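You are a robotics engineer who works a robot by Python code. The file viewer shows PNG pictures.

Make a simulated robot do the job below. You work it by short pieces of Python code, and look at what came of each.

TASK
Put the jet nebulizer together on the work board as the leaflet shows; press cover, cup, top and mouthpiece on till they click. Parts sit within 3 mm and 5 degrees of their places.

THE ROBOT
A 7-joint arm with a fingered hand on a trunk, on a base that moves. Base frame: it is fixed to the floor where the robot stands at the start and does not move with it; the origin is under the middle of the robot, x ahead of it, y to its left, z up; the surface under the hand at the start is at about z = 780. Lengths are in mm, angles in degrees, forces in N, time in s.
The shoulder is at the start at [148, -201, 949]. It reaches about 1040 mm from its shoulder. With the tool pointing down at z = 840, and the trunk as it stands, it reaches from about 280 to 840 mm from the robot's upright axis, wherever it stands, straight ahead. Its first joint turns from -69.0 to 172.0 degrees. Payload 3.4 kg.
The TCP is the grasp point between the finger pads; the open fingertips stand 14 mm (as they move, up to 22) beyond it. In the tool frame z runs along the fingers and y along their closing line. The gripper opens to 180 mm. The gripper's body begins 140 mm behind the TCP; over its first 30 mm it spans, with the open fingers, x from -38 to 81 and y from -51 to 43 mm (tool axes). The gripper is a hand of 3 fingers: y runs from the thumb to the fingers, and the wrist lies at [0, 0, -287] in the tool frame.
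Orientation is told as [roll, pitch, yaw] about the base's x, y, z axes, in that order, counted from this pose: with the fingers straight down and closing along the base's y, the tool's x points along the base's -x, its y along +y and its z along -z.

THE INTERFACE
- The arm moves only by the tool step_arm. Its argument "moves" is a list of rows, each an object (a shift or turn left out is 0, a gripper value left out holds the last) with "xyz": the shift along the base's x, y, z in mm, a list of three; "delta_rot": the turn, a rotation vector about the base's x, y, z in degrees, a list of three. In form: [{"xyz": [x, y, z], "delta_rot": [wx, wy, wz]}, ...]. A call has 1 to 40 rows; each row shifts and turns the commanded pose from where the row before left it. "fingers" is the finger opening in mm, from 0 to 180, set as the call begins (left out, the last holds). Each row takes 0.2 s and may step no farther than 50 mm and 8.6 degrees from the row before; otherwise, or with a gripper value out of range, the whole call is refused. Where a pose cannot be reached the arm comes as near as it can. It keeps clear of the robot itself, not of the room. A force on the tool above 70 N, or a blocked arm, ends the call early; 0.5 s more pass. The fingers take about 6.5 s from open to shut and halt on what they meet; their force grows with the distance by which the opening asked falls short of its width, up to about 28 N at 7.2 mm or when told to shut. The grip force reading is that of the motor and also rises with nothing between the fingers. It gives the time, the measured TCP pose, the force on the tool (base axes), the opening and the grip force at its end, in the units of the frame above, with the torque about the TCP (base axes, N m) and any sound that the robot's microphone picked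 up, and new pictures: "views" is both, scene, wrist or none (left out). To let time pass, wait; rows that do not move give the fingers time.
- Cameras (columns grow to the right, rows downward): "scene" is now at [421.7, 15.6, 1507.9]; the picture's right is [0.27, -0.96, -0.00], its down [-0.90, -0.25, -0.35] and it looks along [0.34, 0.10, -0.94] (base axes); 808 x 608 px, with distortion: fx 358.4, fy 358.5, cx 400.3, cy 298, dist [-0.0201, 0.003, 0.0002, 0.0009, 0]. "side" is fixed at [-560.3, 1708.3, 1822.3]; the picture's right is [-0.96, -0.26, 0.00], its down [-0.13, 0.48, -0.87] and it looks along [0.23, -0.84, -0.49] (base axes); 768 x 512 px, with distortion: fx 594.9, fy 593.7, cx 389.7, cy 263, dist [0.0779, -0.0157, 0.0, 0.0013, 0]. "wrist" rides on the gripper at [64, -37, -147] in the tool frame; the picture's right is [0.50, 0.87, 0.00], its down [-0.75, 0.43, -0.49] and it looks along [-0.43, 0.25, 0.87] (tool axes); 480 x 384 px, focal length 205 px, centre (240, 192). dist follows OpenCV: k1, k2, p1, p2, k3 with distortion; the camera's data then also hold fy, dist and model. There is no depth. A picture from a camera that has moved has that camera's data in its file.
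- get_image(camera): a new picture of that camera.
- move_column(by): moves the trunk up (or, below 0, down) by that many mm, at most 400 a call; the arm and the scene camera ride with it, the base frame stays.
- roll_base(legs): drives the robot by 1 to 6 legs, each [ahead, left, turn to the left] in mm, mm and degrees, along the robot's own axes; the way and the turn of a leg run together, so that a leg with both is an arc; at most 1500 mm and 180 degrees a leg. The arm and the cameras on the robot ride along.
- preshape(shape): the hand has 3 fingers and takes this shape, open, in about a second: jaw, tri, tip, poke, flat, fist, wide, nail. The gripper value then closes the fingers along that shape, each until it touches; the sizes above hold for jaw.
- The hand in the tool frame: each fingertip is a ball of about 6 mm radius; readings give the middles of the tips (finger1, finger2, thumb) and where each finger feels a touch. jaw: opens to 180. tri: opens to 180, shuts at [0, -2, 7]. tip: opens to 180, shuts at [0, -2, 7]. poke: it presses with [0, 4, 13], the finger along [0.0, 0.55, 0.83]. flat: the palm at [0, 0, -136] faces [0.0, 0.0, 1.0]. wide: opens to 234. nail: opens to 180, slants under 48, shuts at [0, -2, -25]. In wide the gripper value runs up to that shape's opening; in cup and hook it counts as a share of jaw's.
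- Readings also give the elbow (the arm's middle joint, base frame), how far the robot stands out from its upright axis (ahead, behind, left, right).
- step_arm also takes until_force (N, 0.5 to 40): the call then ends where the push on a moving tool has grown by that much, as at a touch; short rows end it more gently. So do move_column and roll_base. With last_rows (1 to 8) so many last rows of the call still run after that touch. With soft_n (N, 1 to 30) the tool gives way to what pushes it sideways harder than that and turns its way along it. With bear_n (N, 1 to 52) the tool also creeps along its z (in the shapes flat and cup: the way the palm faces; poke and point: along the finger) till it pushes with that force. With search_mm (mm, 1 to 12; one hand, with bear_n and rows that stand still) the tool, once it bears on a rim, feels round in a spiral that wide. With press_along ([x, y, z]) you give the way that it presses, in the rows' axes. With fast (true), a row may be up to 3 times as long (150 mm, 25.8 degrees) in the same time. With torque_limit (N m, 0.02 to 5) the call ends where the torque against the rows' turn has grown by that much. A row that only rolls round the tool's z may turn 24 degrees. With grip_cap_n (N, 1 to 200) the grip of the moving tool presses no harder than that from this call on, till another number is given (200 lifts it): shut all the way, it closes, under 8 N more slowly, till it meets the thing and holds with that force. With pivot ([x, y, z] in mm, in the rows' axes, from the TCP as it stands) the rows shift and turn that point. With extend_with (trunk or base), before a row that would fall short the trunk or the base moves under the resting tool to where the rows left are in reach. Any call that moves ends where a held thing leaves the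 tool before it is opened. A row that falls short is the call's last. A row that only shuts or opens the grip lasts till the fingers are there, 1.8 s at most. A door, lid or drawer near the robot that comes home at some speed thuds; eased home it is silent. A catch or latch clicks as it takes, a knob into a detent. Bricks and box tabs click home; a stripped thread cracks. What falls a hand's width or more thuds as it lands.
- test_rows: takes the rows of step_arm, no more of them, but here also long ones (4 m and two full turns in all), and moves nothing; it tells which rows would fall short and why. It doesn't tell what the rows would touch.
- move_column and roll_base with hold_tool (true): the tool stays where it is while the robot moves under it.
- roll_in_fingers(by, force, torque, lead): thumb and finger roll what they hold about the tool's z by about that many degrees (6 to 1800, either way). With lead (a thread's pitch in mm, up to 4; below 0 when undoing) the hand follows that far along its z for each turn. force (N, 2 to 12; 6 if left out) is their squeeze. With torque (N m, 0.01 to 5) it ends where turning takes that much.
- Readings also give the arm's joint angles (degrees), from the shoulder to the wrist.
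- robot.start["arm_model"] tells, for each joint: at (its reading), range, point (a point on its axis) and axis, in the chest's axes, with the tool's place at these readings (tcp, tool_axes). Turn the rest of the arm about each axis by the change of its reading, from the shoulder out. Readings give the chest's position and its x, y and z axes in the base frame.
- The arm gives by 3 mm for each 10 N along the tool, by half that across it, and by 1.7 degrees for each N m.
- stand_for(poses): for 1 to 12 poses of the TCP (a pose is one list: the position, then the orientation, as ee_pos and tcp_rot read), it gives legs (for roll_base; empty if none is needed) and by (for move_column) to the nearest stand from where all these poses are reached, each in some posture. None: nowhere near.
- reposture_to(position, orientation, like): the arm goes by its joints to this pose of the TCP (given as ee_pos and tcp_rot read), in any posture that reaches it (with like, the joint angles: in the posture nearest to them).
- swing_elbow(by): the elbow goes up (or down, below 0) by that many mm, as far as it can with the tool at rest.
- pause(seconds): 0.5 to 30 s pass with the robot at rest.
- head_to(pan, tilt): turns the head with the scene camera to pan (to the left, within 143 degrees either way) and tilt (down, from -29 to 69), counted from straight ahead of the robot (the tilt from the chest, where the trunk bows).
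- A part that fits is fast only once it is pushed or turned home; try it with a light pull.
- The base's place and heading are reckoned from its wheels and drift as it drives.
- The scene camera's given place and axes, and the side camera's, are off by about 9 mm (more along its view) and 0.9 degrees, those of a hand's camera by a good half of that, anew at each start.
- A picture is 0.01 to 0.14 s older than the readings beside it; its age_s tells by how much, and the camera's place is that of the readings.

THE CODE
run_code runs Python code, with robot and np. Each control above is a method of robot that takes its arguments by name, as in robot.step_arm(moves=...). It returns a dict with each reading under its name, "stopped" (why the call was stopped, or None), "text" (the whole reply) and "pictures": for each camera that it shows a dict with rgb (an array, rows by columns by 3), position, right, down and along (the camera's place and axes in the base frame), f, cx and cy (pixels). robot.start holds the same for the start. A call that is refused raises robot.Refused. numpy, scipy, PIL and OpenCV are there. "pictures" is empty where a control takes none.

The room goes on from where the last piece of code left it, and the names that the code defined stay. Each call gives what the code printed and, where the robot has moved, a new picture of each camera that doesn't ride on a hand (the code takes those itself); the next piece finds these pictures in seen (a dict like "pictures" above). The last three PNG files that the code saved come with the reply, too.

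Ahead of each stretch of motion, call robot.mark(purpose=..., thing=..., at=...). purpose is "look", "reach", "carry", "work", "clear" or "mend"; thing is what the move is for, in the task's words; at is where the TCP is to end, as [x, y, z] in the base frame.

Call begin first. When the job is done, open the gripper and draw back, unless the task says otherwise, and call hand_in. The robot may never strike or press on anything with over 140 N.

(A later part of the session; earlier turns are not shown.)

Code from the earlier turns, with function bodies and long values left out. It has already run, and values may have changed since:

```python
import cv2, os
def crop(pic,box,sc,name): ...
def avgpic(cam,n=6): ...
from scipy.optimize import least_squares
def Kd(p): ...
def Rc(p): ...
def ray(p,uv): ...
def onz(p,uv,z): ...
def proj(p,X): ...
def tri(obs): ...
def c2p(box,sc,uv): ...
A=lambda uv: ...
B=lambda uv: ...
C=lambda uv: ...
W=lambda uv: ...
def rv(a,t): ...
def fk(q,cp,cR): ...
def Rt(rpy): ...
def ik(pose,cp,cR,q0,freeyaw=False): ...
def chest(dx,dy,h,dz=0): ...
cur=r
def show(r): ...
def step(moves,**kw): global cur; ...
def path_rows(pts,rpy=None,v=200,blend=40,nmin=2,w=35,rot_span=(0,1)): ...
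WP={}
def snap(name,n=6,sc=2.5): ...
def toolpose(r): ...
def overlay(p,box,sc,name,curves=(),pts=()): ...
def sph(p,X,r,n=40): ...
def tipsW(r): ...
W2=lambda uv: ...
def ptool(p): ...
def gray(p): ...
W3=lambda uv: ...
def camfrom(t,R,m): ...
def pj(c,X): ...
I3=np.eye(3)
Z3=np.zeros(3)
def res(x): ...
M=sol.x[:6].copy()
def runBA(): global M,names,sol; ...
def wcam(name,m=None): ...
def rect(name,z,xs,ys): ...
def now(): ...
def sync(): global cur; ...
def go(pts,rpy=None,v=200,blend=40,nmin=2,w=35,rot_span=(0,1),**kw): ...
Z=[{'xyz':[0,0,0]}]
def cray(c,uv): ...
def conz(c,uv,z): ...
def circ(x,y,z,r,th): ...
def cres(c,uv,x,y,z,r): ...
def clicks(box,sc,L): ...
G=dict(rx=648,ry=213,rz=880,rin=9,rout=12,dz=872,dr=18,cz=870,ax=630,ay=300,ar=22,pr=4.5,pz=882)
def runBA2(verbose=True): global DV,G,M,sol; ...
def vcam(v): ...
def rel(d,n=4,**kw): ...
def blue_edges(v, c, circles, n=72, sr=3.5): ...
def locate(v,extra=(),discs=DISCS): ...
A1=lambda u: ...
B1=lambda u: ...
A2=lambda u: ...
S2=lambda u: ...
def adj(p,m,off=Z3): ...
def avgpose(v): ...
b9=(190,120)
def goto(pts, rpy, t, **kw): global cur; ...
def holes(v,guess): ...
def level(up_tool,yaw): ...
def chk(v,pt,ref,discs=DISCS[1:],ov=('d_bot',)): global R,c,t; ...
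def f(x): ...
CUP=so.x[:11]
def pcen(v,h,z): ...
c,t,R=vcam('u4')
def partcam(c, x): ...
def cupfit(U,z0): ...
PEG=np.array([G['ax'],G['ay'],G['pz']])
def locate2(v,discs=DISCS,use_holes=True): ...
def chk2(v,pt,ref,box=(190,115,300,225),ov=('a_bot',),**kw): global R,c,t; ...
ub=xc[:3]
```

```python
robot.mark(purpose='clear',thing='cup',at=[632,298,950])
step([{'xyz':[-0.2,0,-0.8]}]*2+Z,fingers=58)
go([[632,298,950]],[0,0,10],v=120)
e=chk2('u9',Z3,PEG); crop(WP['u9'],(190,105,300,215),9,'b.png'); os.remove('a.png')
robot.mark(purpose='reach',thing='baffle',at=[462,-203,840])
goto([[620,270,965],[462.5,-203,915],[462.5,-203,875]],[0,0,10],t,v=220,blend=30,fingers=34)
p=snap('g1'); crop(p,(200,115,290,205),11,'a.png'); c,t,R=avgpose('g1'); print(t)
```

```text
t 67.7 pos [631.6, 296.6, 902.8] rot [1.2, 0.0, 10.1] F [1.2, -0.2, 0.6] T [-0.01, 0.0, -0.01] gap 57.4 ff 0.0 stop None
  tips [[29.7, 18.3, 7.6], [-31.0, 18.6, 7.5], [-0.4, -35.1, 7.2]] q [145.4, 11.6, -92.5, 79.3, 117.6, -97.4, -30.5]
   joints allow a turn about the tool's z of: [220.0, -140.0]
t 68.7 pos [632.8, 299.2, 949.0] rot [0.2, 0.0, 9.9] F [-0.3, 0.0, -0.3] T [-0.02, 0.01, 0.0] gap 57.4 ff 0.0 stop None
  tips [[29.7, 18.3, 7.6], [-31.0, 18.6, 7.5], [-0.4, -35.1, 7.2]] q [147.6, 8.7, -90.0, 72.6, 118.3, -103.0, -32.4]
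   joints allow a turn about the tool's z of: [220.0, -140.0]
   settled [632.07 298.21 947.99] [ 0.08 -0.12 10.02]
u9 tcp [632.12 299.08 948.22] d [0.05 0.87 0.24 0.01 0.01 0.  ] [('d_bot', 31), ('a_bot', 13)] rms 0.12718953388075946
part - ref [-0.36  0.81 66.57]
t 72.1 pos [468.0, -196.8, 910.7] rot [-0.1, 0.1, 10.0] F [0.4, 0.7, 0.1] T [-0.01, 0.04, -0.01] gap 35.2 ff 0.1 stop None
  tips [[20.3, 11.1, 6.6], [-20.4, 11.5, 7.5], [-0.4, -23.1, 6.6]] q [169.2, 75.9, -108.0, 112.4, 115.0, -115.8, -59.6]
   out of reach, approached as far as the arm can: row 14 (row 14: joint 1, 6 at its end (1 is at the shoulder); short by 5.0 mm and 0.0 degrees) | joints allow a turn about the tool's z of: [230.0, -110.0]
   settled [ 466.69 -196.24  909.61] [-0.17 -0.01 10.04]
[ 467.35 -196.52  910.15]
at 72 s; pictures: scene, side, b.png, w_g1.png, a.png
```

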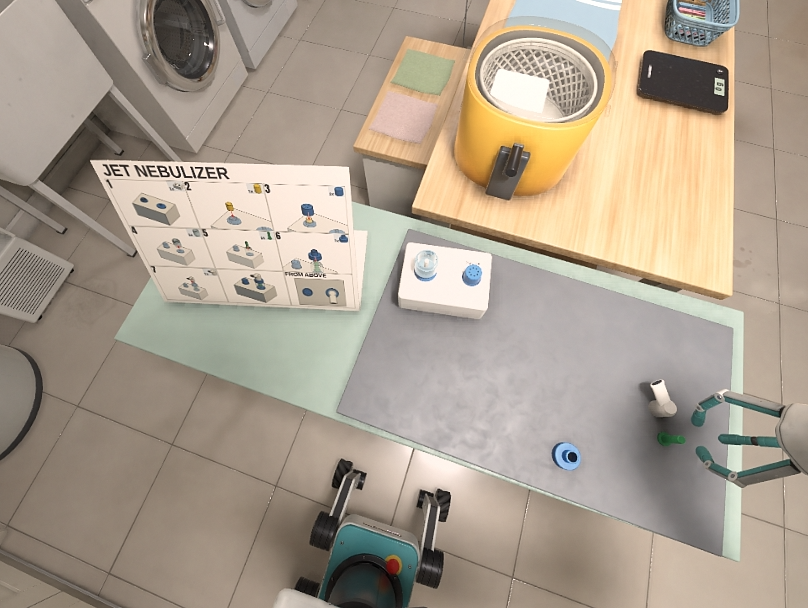

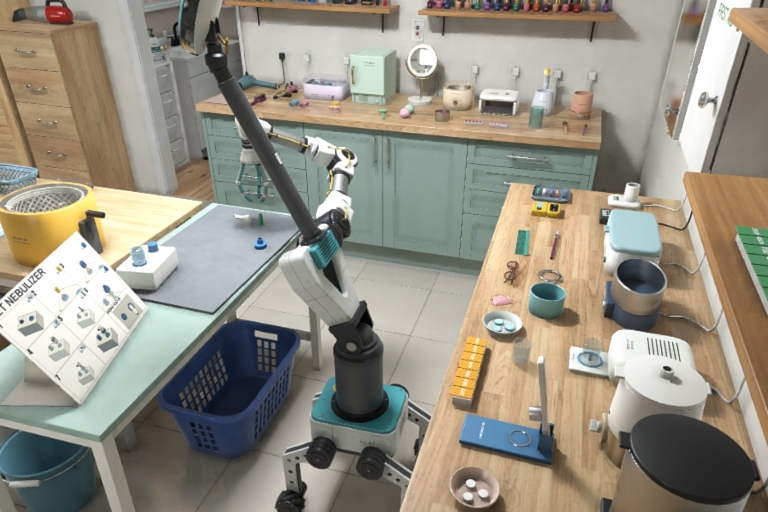

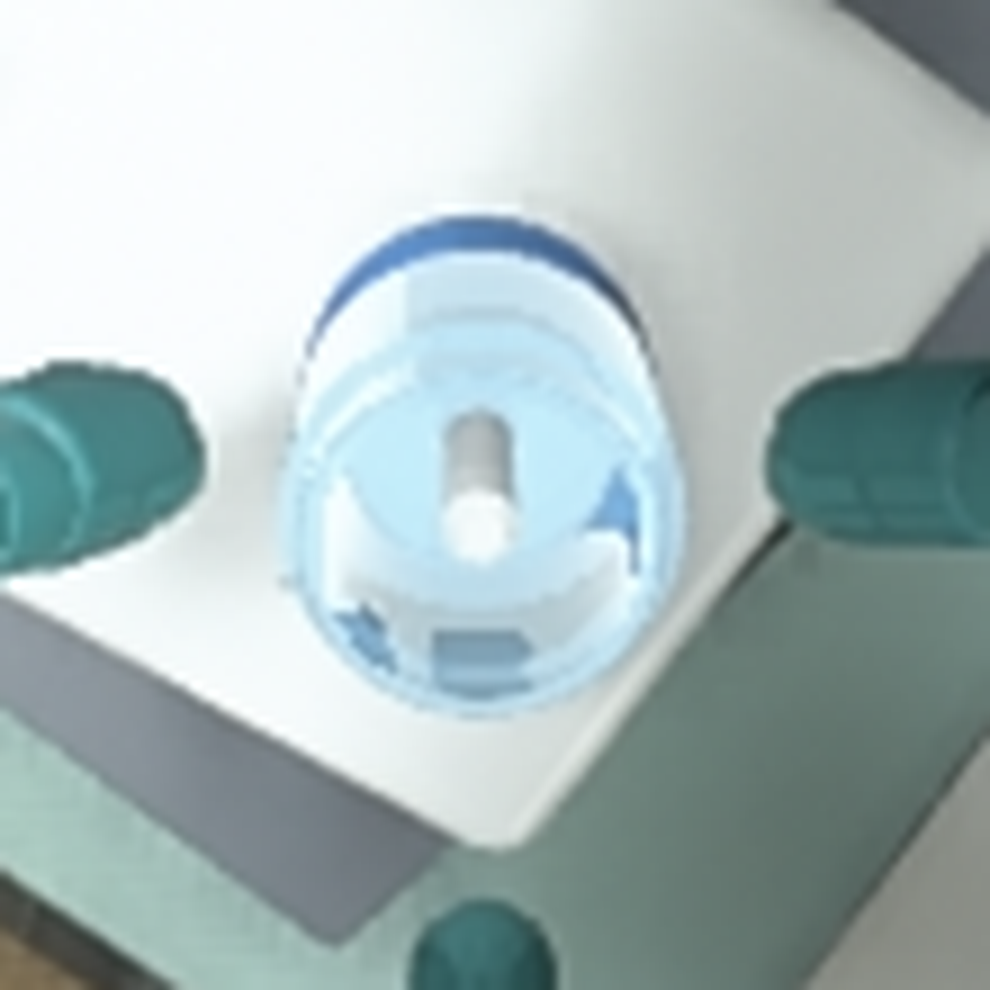

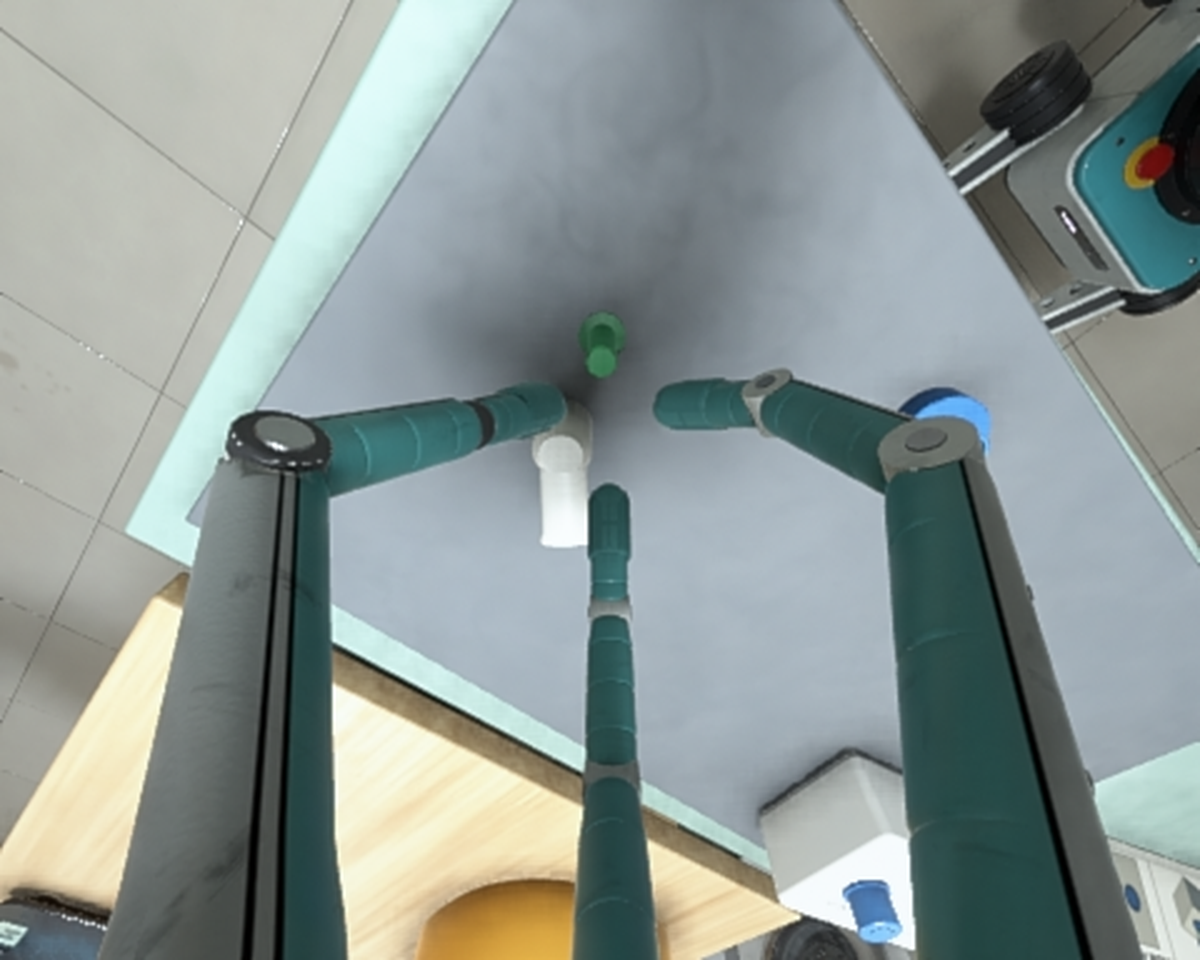

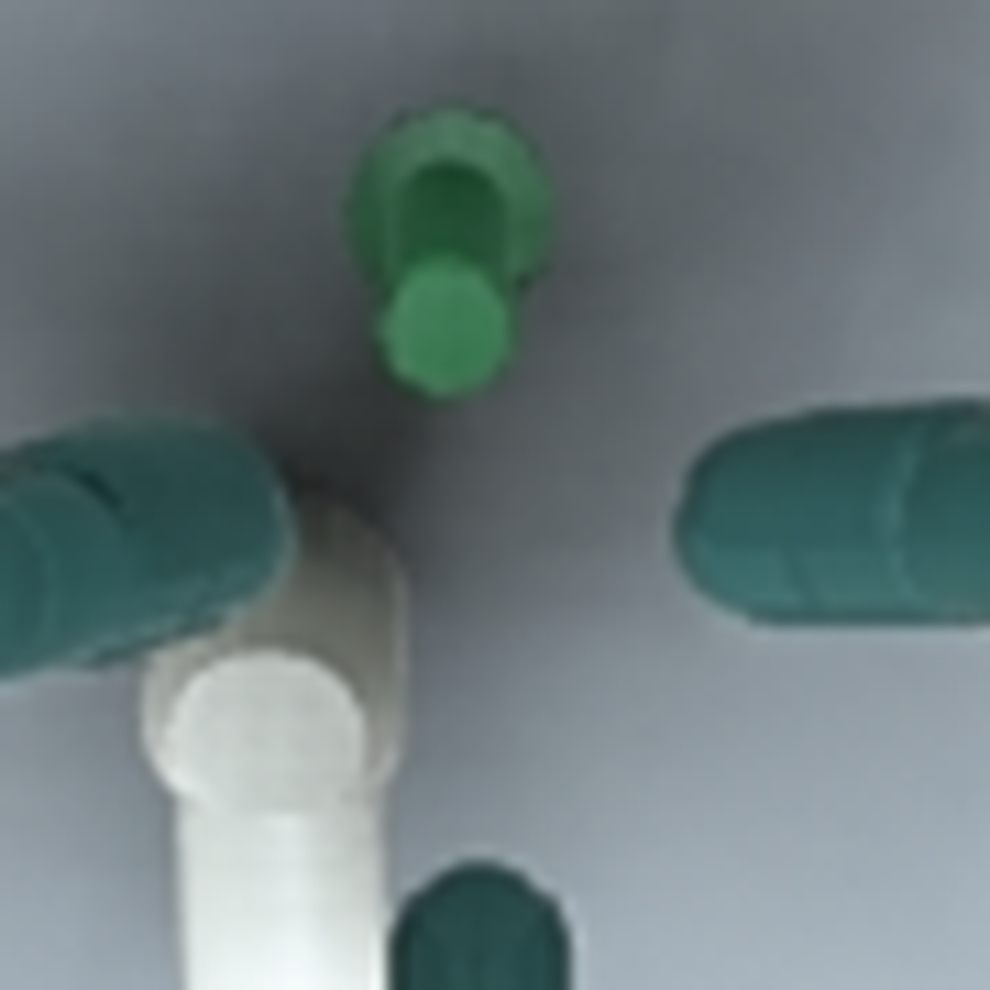

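```python
bg=(200,115)
gt=clicks(bg,11,[(380,328),(400,277),(447,257),(495,278),(514,328),(492,378),(445,398),(398,376)]); gf=clicks(bg,11,[(346,212),(375,137),(452,106),(528,138),(557,212),(540,272),(365,272)]); gb=clicks(bg,11,[(395,215),(412,174),(450,160),(490,175),(507,215)])
so=least_squares(lambda x:np.r_[cres(c,gt,x[0],x[1],x[2],x[3]),cres(c,gf,x[0],x[1],797,x[4]),cres(c,gb,x[0],x[1],797.7,x[3])],[462,-203,840,7,13]); BAF=so.x; print(BAF)
def tgo(pts,rpy,t,extra=(),**kw):
    global cur
    sync(); cur['ee_pos']=list(t); a={k:kw.pop(k) for k in ('v','blend','nmin','w','rot_span') if k in kw}
    rows=path_rows(pts,rpy,**a); tr=robot.test_rows(moves=rows+list(extra))
    if 'every row' not in tr['text']: print('NOT MOVED',tr['text']); return None
    r=step(rows,**kw); print('   settled',*sync()); return r
if tgo([[BAF[0],BAF[1],878],[BAF[0],BAF[1],860]],[0,0,10],t,v=80,blend=12,extra=[{'xyz':[0,0,-20]}]):
    p=snap('g2'); os.remove('w_g2.png'); crop(p,(190,120,300,270),7,'a.png'); c,t,R=avgpose('g2'); print(t)
```

```text
[ 463.44 -204.36  840.99    6.68   12.17]
t 73.9 pos [464.1, -204.1, 860.4] rot [-0.2, 0.1, 9.9] F [0.2, 0.0, -0.2] T [0.02, -0.05, 0.03] gap 35.2 ff 0.1 stop None
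  tips [[20.3, 11.1, 6.6], [-20.4, 11.5, 7.5], [-0.4, -23.1, 6.6]] q [153.9, 81.2, -96.2, 117.5, 110.0, -114.5, -59.4]
   joints allow a turn about the tool's z of: [230.0, -110.0]
   settled [ 463.57 -202.72  860.98] [-0.14 -0.06  9.97]
[ 463.84 -203.41  860.69]
at 74 s; pictures: scene, side, a.png
```

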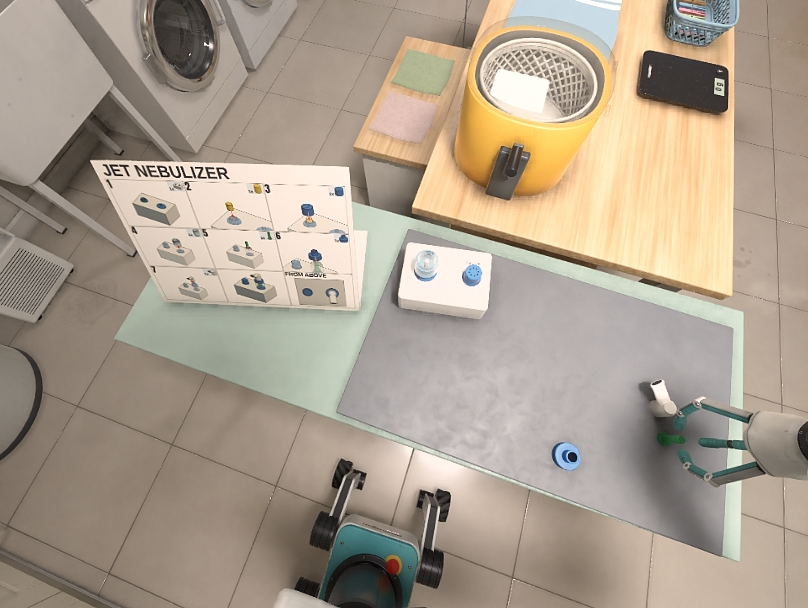

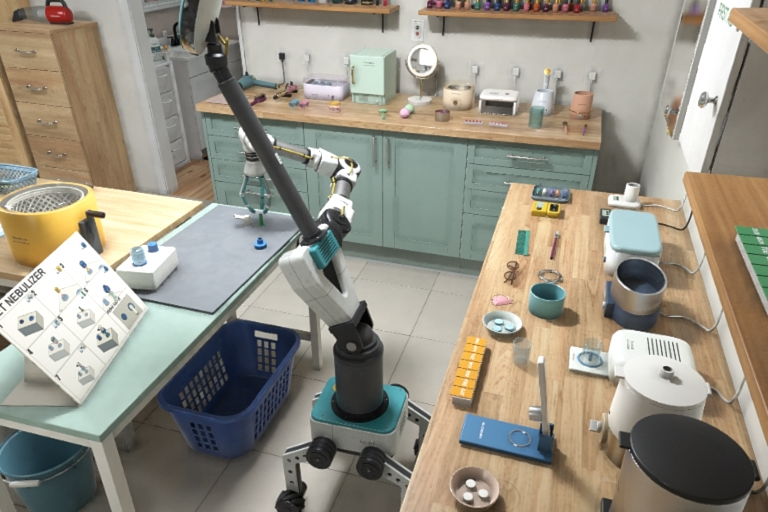

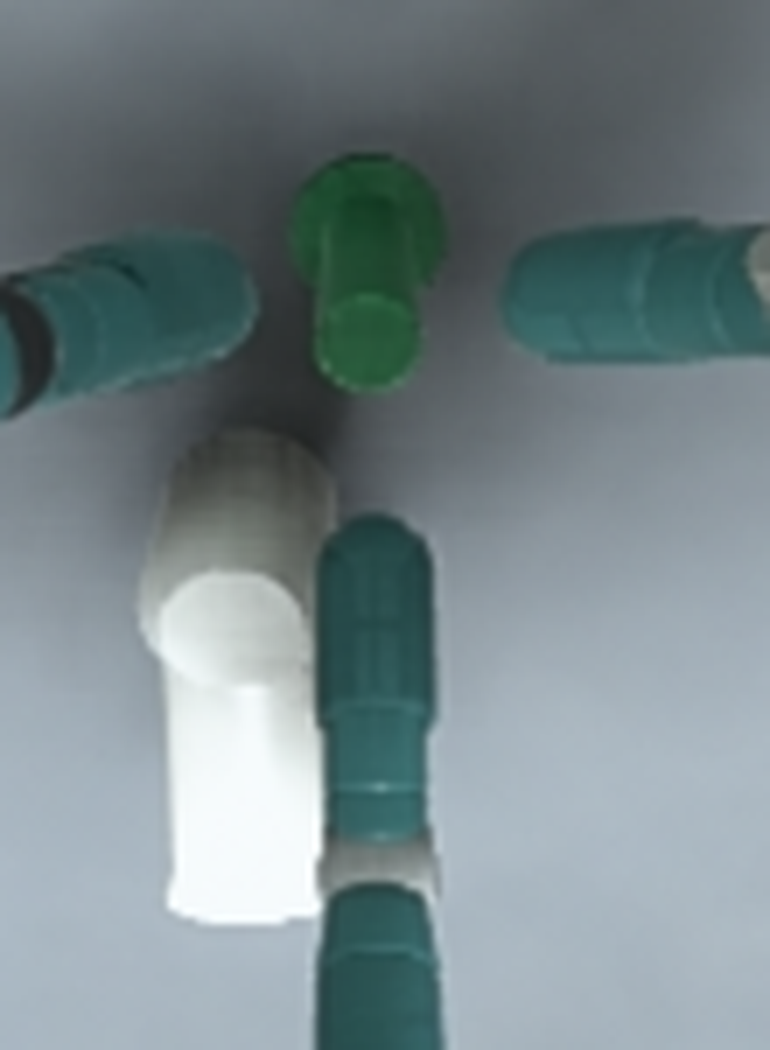

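```python
gt2=clicks(b9,7,[(314,343),(330,306),(368,292),(405,306),(421,343),(405,379),(367,394),(330,379)]); gf2=clicks(b9,7,[(289,230),(312,176),(368,152),(424,176),(446,230),(434,275),(302,275)])
so=least_squares(lambda x:np.r_[cres(c,gt2,x[0],x[1],x[2],x[3]),cres(c,gf2[[0,4,5,6]],x[0],x[1],797.5,x[4]),cres(c,gf2[1:4],x[0],x[1],795,x[4])],BAF); BAF=so.x; print(BAF)
if tgo([[BAF[0],BAF[1]-.3,BAF[2]+.3]],[0,0,10],t,v=50,fingers=26):
    p=snap('g3'); os.remove('w_g3.png'); crop(p,(210,130,280,200),14,'a.png'); c,t,R=avgpose('g3'); print(t)
```

```text
[ 464.61 -204.68  839.18    6.94   12.04]
t 75.7 pos [465.0, -203.6, 840.0] rot [0.4, 0.1, 10.0] F [0.4, -0.3, -0.6] T [0.0, 0.01, 0.0] gap 25.7 ff 0.0 stop None
  tips [[17.1, 9.6, 8.0], [-16.9, 10.6, 7.4], [-0.6, -19.5, 7.9]] q [151.7, 82.5, -96.8, 118.6, 108.5, -112.3, -60.1]
   joints allow a turn about the tool's z of: [230.0, -110.0]
   settled [ 464.04 -204.57  839.6 ] [ 0.44  0.17 10.07]
[ 464.52 -204.09  839.8 ]
at 76 s; pictures: scene, side, a.png
```

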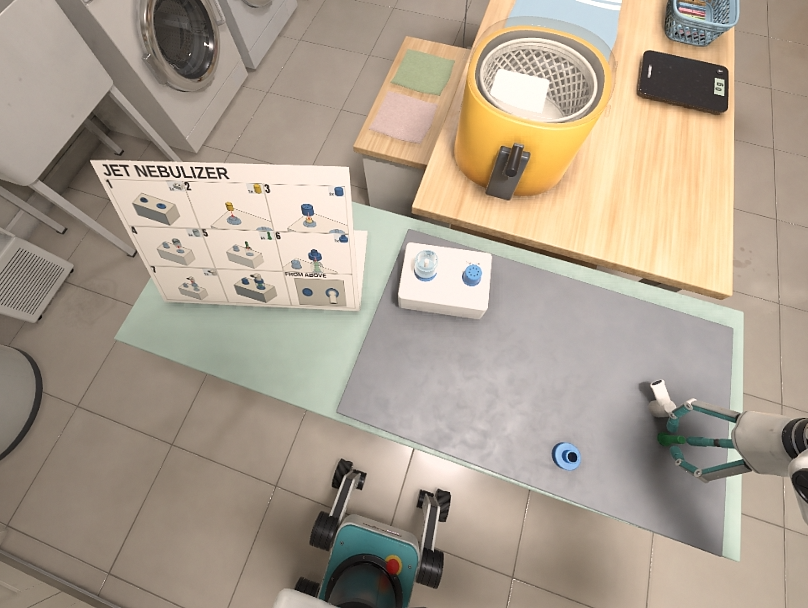

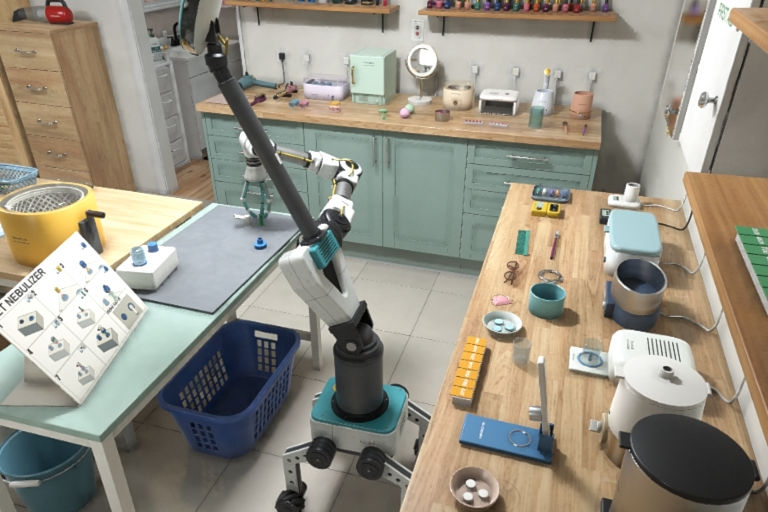

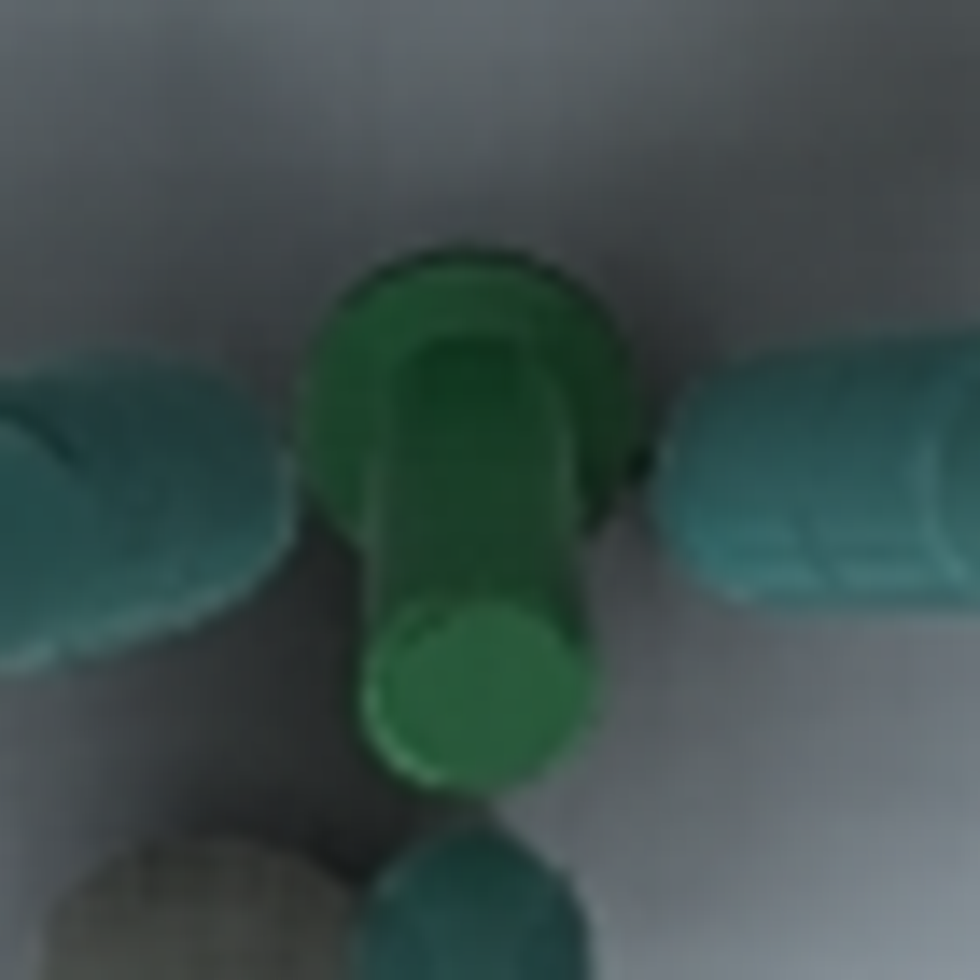

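```python
b14=(210,130)
G3=dict(top=clicks(b14,14,[(360,692),(395,615),(478,588),(563,617),(597,690),(560,765),(475,796),(393,768)]),side=clicks(b14,14,[(298,415),(640,415),(325,515),(612,510)]),bot=clicks(b14,14,[(340,303),(400,259),(470,245),(540,260),(600,305)]))
so=least_squares(lambda x:np.r_[cres(c,G3['top'],x[0],x[1],x[2],x[3]),cres(c,G3['side'],x[0],x[1],797.5,x[4]),cres(c,G3['bot'],x[0],x[1],794.7,x[4])],BAF); BAF=so.x; print(BAF,R.T@(np.r_[BAF[:2],794.7]-t))
step(Z*5,fingers=0,grip_cap_n=6)
p=snap('g4'); os.remove('w_g4.png'); crop(p,(210,130,280,200),14,'a.png'); c,t,R=avgpose('g4'); print(t)
```

```text
[ 464.28 -204.43  839.82    6.75   12.06] [ 0.17 -0.64 45.1 ]
t 77.7 pos [465.1, -204.1, 840.0] rot [0.4, 0.1, 10.0] F [0.6, 0.6, -0.5] T [-0.01, 0.03, 0.02] gap 9.9 ff 6.3 stop None
  tips [[8.4, 6.1, 6.7], [-9.9, 5.6, 7.1], [-0.2, -9.3, 6.9]] q [151.7, 82.3, -96.7, 118.4, 108.5, -112.3, -60.1]
   mean force: [-0.13, -0.12, 0.18] | touch: [[5.5, 3.9, 6.3], [-6.9, 4.0, 6.8], [0.0, -5.5, 7.2]] | joints allow a turn about the tool's z of: [230.0, -110.0]
[ 465.34 -203.46  840.02]
at 78 s; pictures: scene, side, a.png
```

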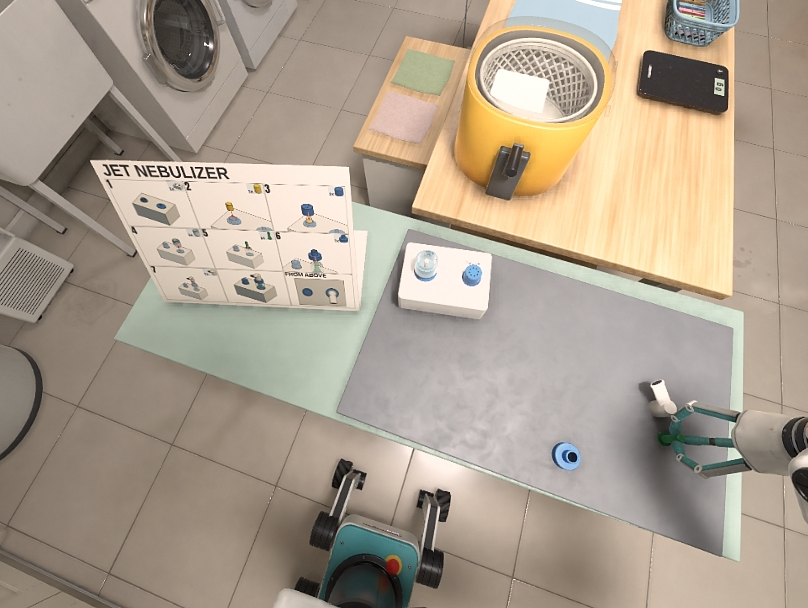

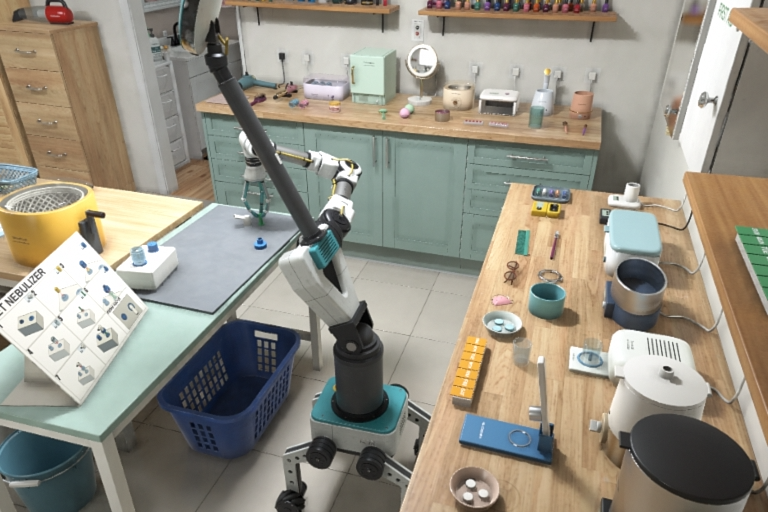

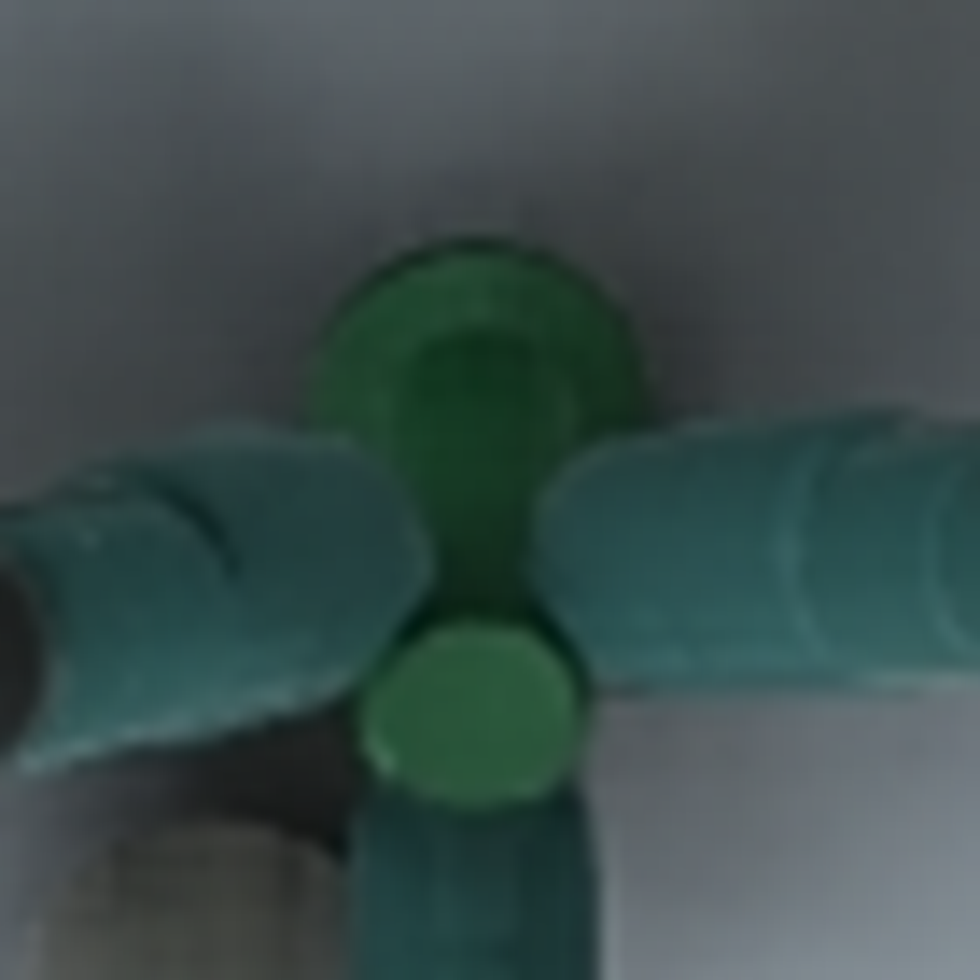

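```python
robot.mark(purpose='carry',thing='baffle',at=[632,298,932])
if tgo([[465,-204,890],[480,-110,915],[600,225,984],[632.5,298.3,984],[632.5,298.3,970]],[0,0,10],t,v=190,blend=30):
    p=snap('g5'); crop(p,(210,120,280,200),13,'a.png'); locate2('g5'); c,t,R=vcam('g5'); print(t)
```

```text
t 81.8 pos [629.7, 297.6, 968.9] rot [-0.1, 0.1, 9.3] F [0.3, -0.2, -0.1] T [-0.01, 0.0, 0.0] gap 9.9 ff 5.7 stop None
  tips [[9.5, 5.1, 8.4], [-9.9, 5.6, 7.1], [-0.2, -9.3, 6.9]] q [151.1, 7.2, -92.7, 69.0, 121.7, -103.6, -34.3]
   touch: [[4.7, 2.7, 7.2], [-6.0, 3.3, 6.7], [-0.5, -5.8, 7.3]] | joints allow a turn about the tool's z of: [220.0, -140.0]
   settled [631.69 298.01 969.37] [-0.06  0.08  9.46]
g5 tcp [631.1  298.11 969.19] d [-0.59  0.11 -0.18  0.01  0.   -0.  ] [('d_bot', 30), ('a_bot', 3)] rms 0.1223014988863605
[631.1  298.11 969.19]
at 82 s; pictures: scene, side, w_g5.png, a.png
```

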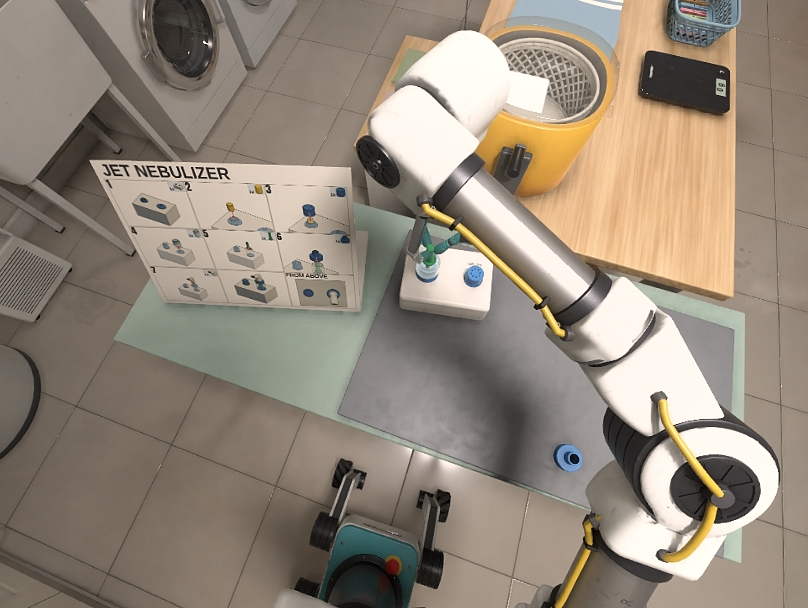

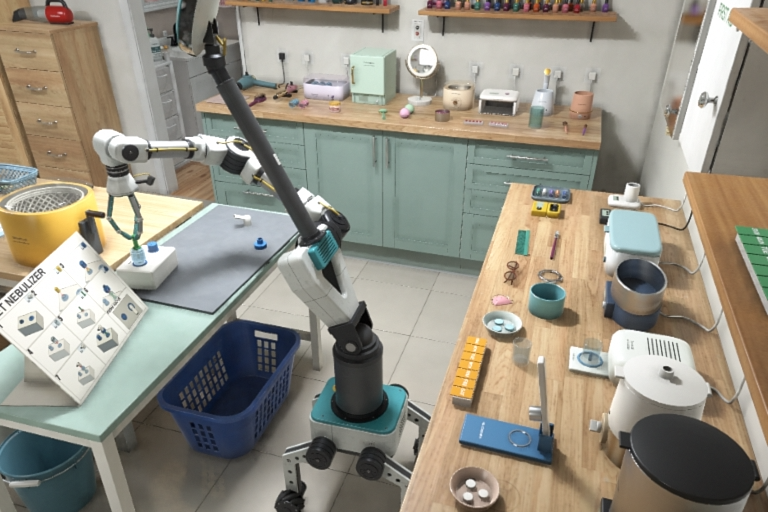

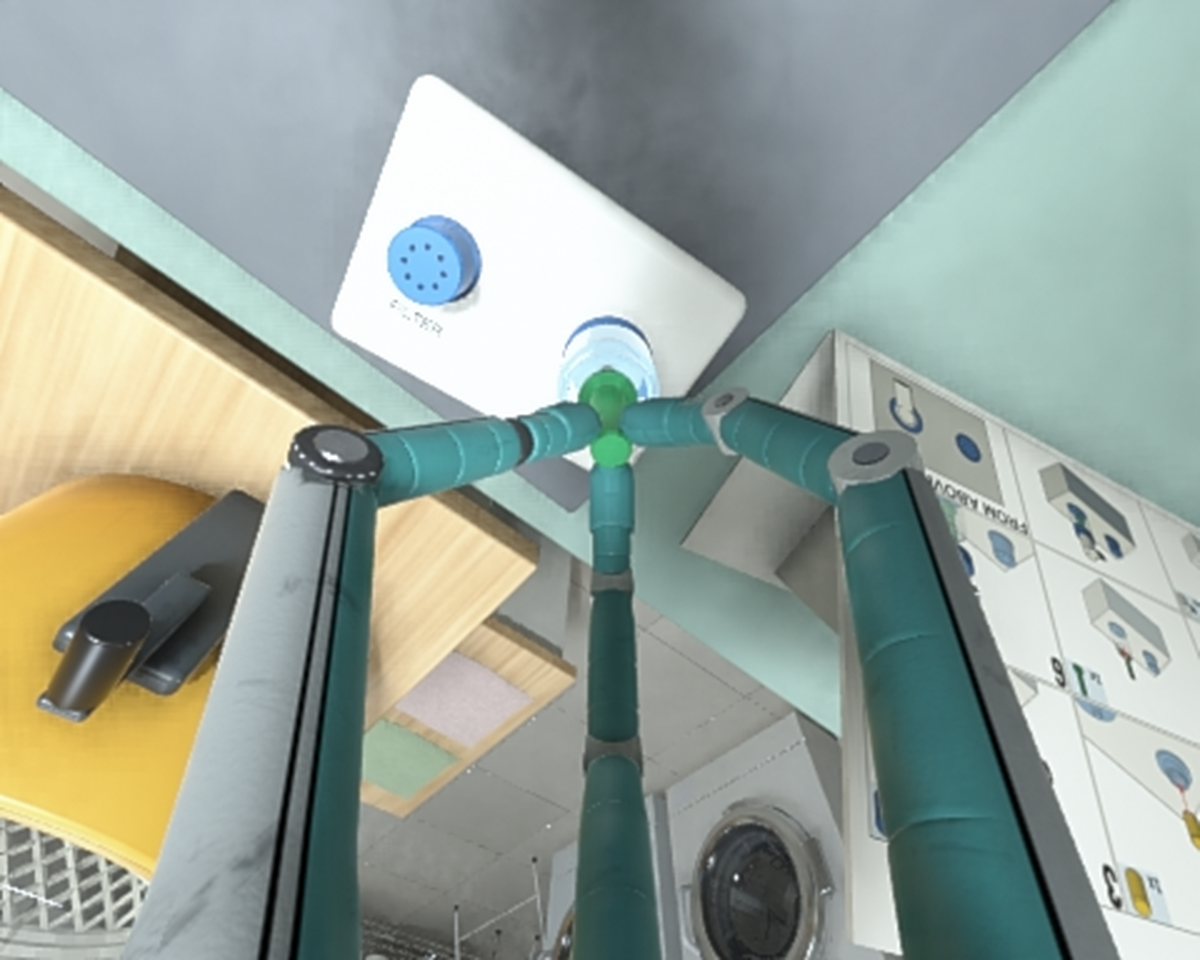

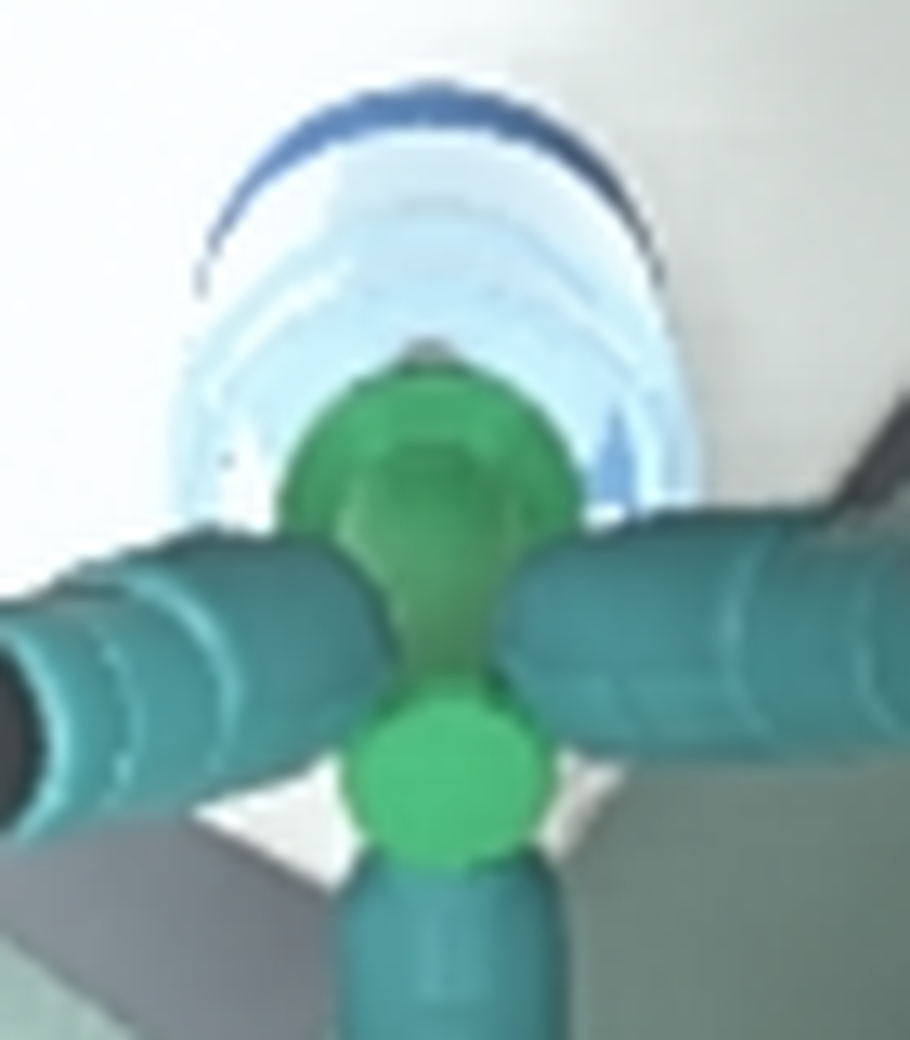

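```python
ct=camfrom(Z3,I3,M); b13=(210,120)
G5=dict(top=clicks(b13,13,[(341,778),(372,708),(449,682),(526,708),(557,778),(523,848),(449,876),(375,848)]),side=clicks(b13,13,[(275,515),(588,512)]),bot=clicks(b13,13,[(305,425),(360,376),(432,358),(505,377),(560,428)]))
def baffit(U):
    def f(x):
        c,_=partcam(ct,x); return np.r_[cres(c,U['top'],0,0,-45.1,BAF[3]),cres(c,U['side'],0,0,-2.8,BAF[4]),cres(c,U['bot'],0,0,0,BAF[4]),(x[2]-45.1)*3]
    return least_squares(f,[0,0,45,0,0]).x
print('free',baffit(G3)); xb=baffit(G5); print('held',xb)
NZz=G['dz']+CUP[9]-794.7
print('nozzle',conz(vcam('u9')[0],c2p((190,105),9,(480,527)),NZz),'peg',PEG)
c9_=vcam('u9')[0]
print('shoulder',least_squares(lambda x:cres(c9_,clicks((190,105),9,[(276,510),(686,510),(480,312),(340,365),(622,365)]),x[0],x[1],G['dz']+CUP[4]-794.7,CUP[5]),[632,298]).x)
print('neck',least_squares(lambda x:cres(c9_,clicks((190,105),9,[(480,719),(380,690),(580,690),(320,622),(640,622)]),x[0],x[1],G['dz']+CUP[2]-794.7,CUP[3]),[632,298]).x)
```

```text
free [ 0.18 -0.62 45.1   0.4  -0.13]
held [-0.11 -0.81 45.11  1.27 -0.28]
nozzle [[632.75 298.88 912.29]] peg [632.48 298.27 881.66]
shoulder [631.76 298.12]
neck [633.13 299.19]
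at 82 s; pictures: none, as the robot has not moved
```

```python
NZ=np.array([632.6,298.6,NZz]); gbp=xb[:3]; Rn,rpy=level(partcam(ct,xb)[1]@[0,0,-1],10); tgt=NZ+[0,0,2.5]-Rn@gbp; print(rpy,tgt,t+R@gbp-NZ)
tgt[:2]=t[:2]+(tgt[:2]-t[:2])*0.85
goto([tgt+[0,0,5],tgt],rpy,t,v=20,blend=3,rot_span=(0,.7))
e=chk2('g6',gbp,NZ)
```

```text
[1.2729082038929218, 0.27533979810542836, 10.003058666638536] [632.74 298.43 959.91] [-1.32 -1.32 11.79]
t 83.0 pos [632.7, 297.2, 960.3] rot [1.2, 0.2, 10.1] F [0.6, -1.0, -0.7] T [-0.02, -0.01, 0.0] gap 9.8 ff 6.0 stop None
  tips [[9.5, 5.1, 8.4], [-9.9, 5.6, 7.1], [-0.2, -9.3, 6.9]] q [150.1, 8.2, -92.3, 70.2, 121.4, -102.4, -34.6]
   touch: [[4.4, 2.8, 8.2], [-6.0, 3.6, 6.9], [-0.3, -5.8, 7.3]] | joints allow a turn about the tool's z of: [220.0, -140.0]
   settled [633.46 296.96 961.78] [ 1.01  0.09 10.11]
g6 tcp [632.64 297.61 960.93] d [-0.82  0.64 -0.85  0.01  0.02 -0.01] [('d_bot', 30), ('a_bot', 9)] rms 0.1395757144161324
part - ref [ 0.07 -0.98  3.52]
at 83 s; pictures: scene, side, a.png
```

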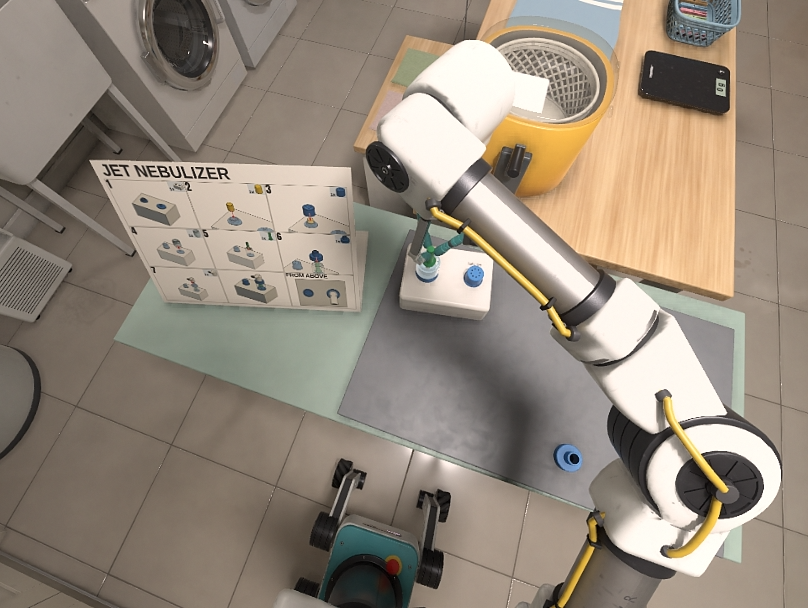

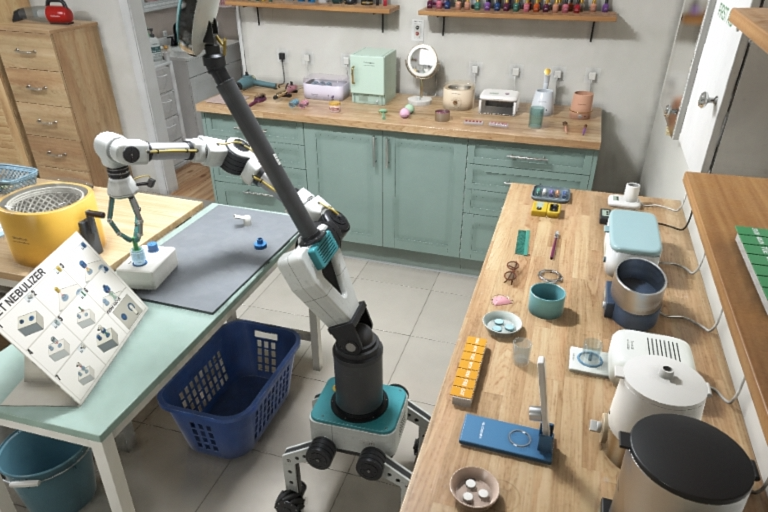

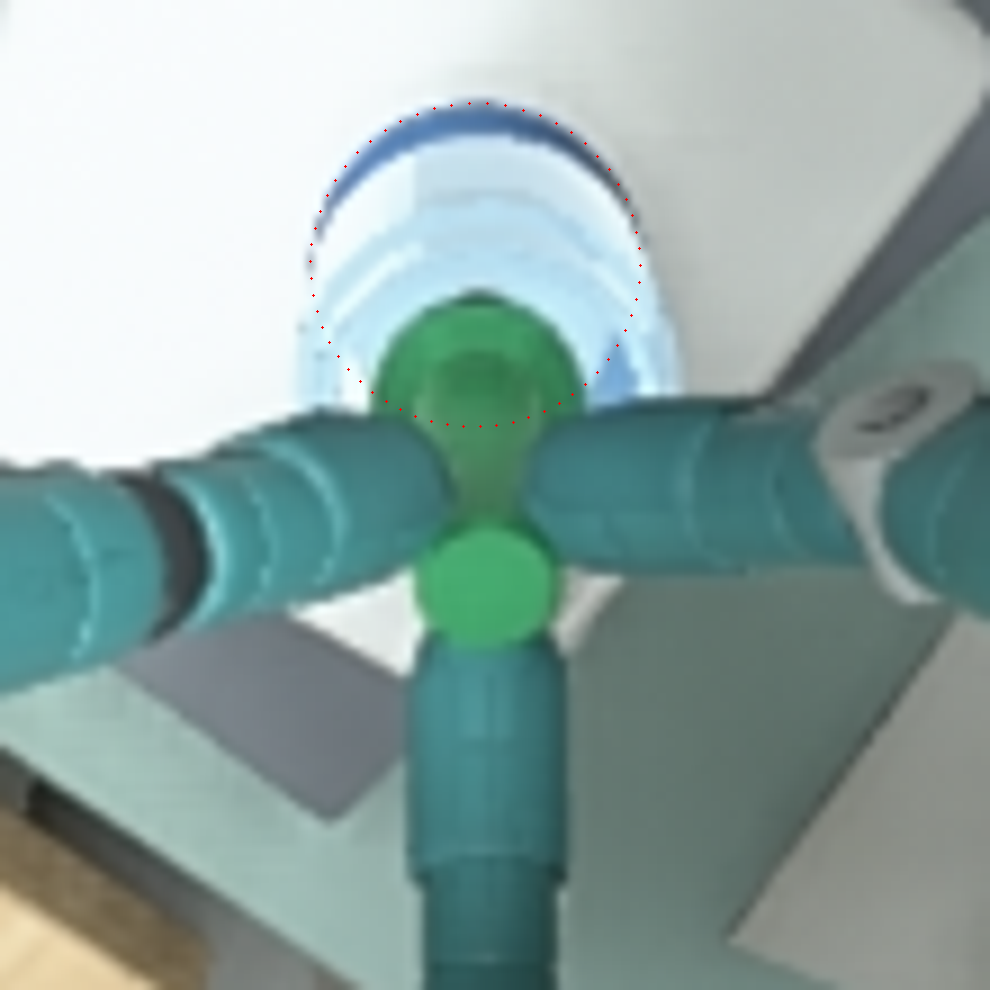

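```python
step([{'xyz':[0,0.4,-0.7]},{'xyz':[0,0.3,-1]}]+[{'xyz':[0,0,-1.3]}]*7,until_force=2.5)
e=chk2('g7',gbp,NZ)
```

```text
t 85.2 pos [632.0, 298.9, 950.9] rot [1.1, 0.1, 10.1] F [0.8, 0.2, 0.7] T [0.0, -0.03, 0.05] gap 10.0 ff 4.2 stop None
  tips [[9.1, 5.7, 7.3], [-9.9, 5.6, 7.1], [-0.6, -10.7, 7.7]] q [149.4, 8.7, -92.4, 71.9, 121.0, -101.4, -33.8]
   touch: [[5.5, 4.1, 6.3], [-7.8, 2.8, 6.5], [0.1, -6.3, 7.1]] | joints allow a turn about the tool's z of: [220.0, -140.0]
g7 tcp [632.  299.  950.3] d [ 0.27  0.44  0.41  0.   -0.    0.02] [('d_bot', 25), ('a_bot', 11)] rms 0.13209125085884582
part - ref [-0.61  0.38 -7.1 ]
at 85 s; pictures: scene, side, a.png
```

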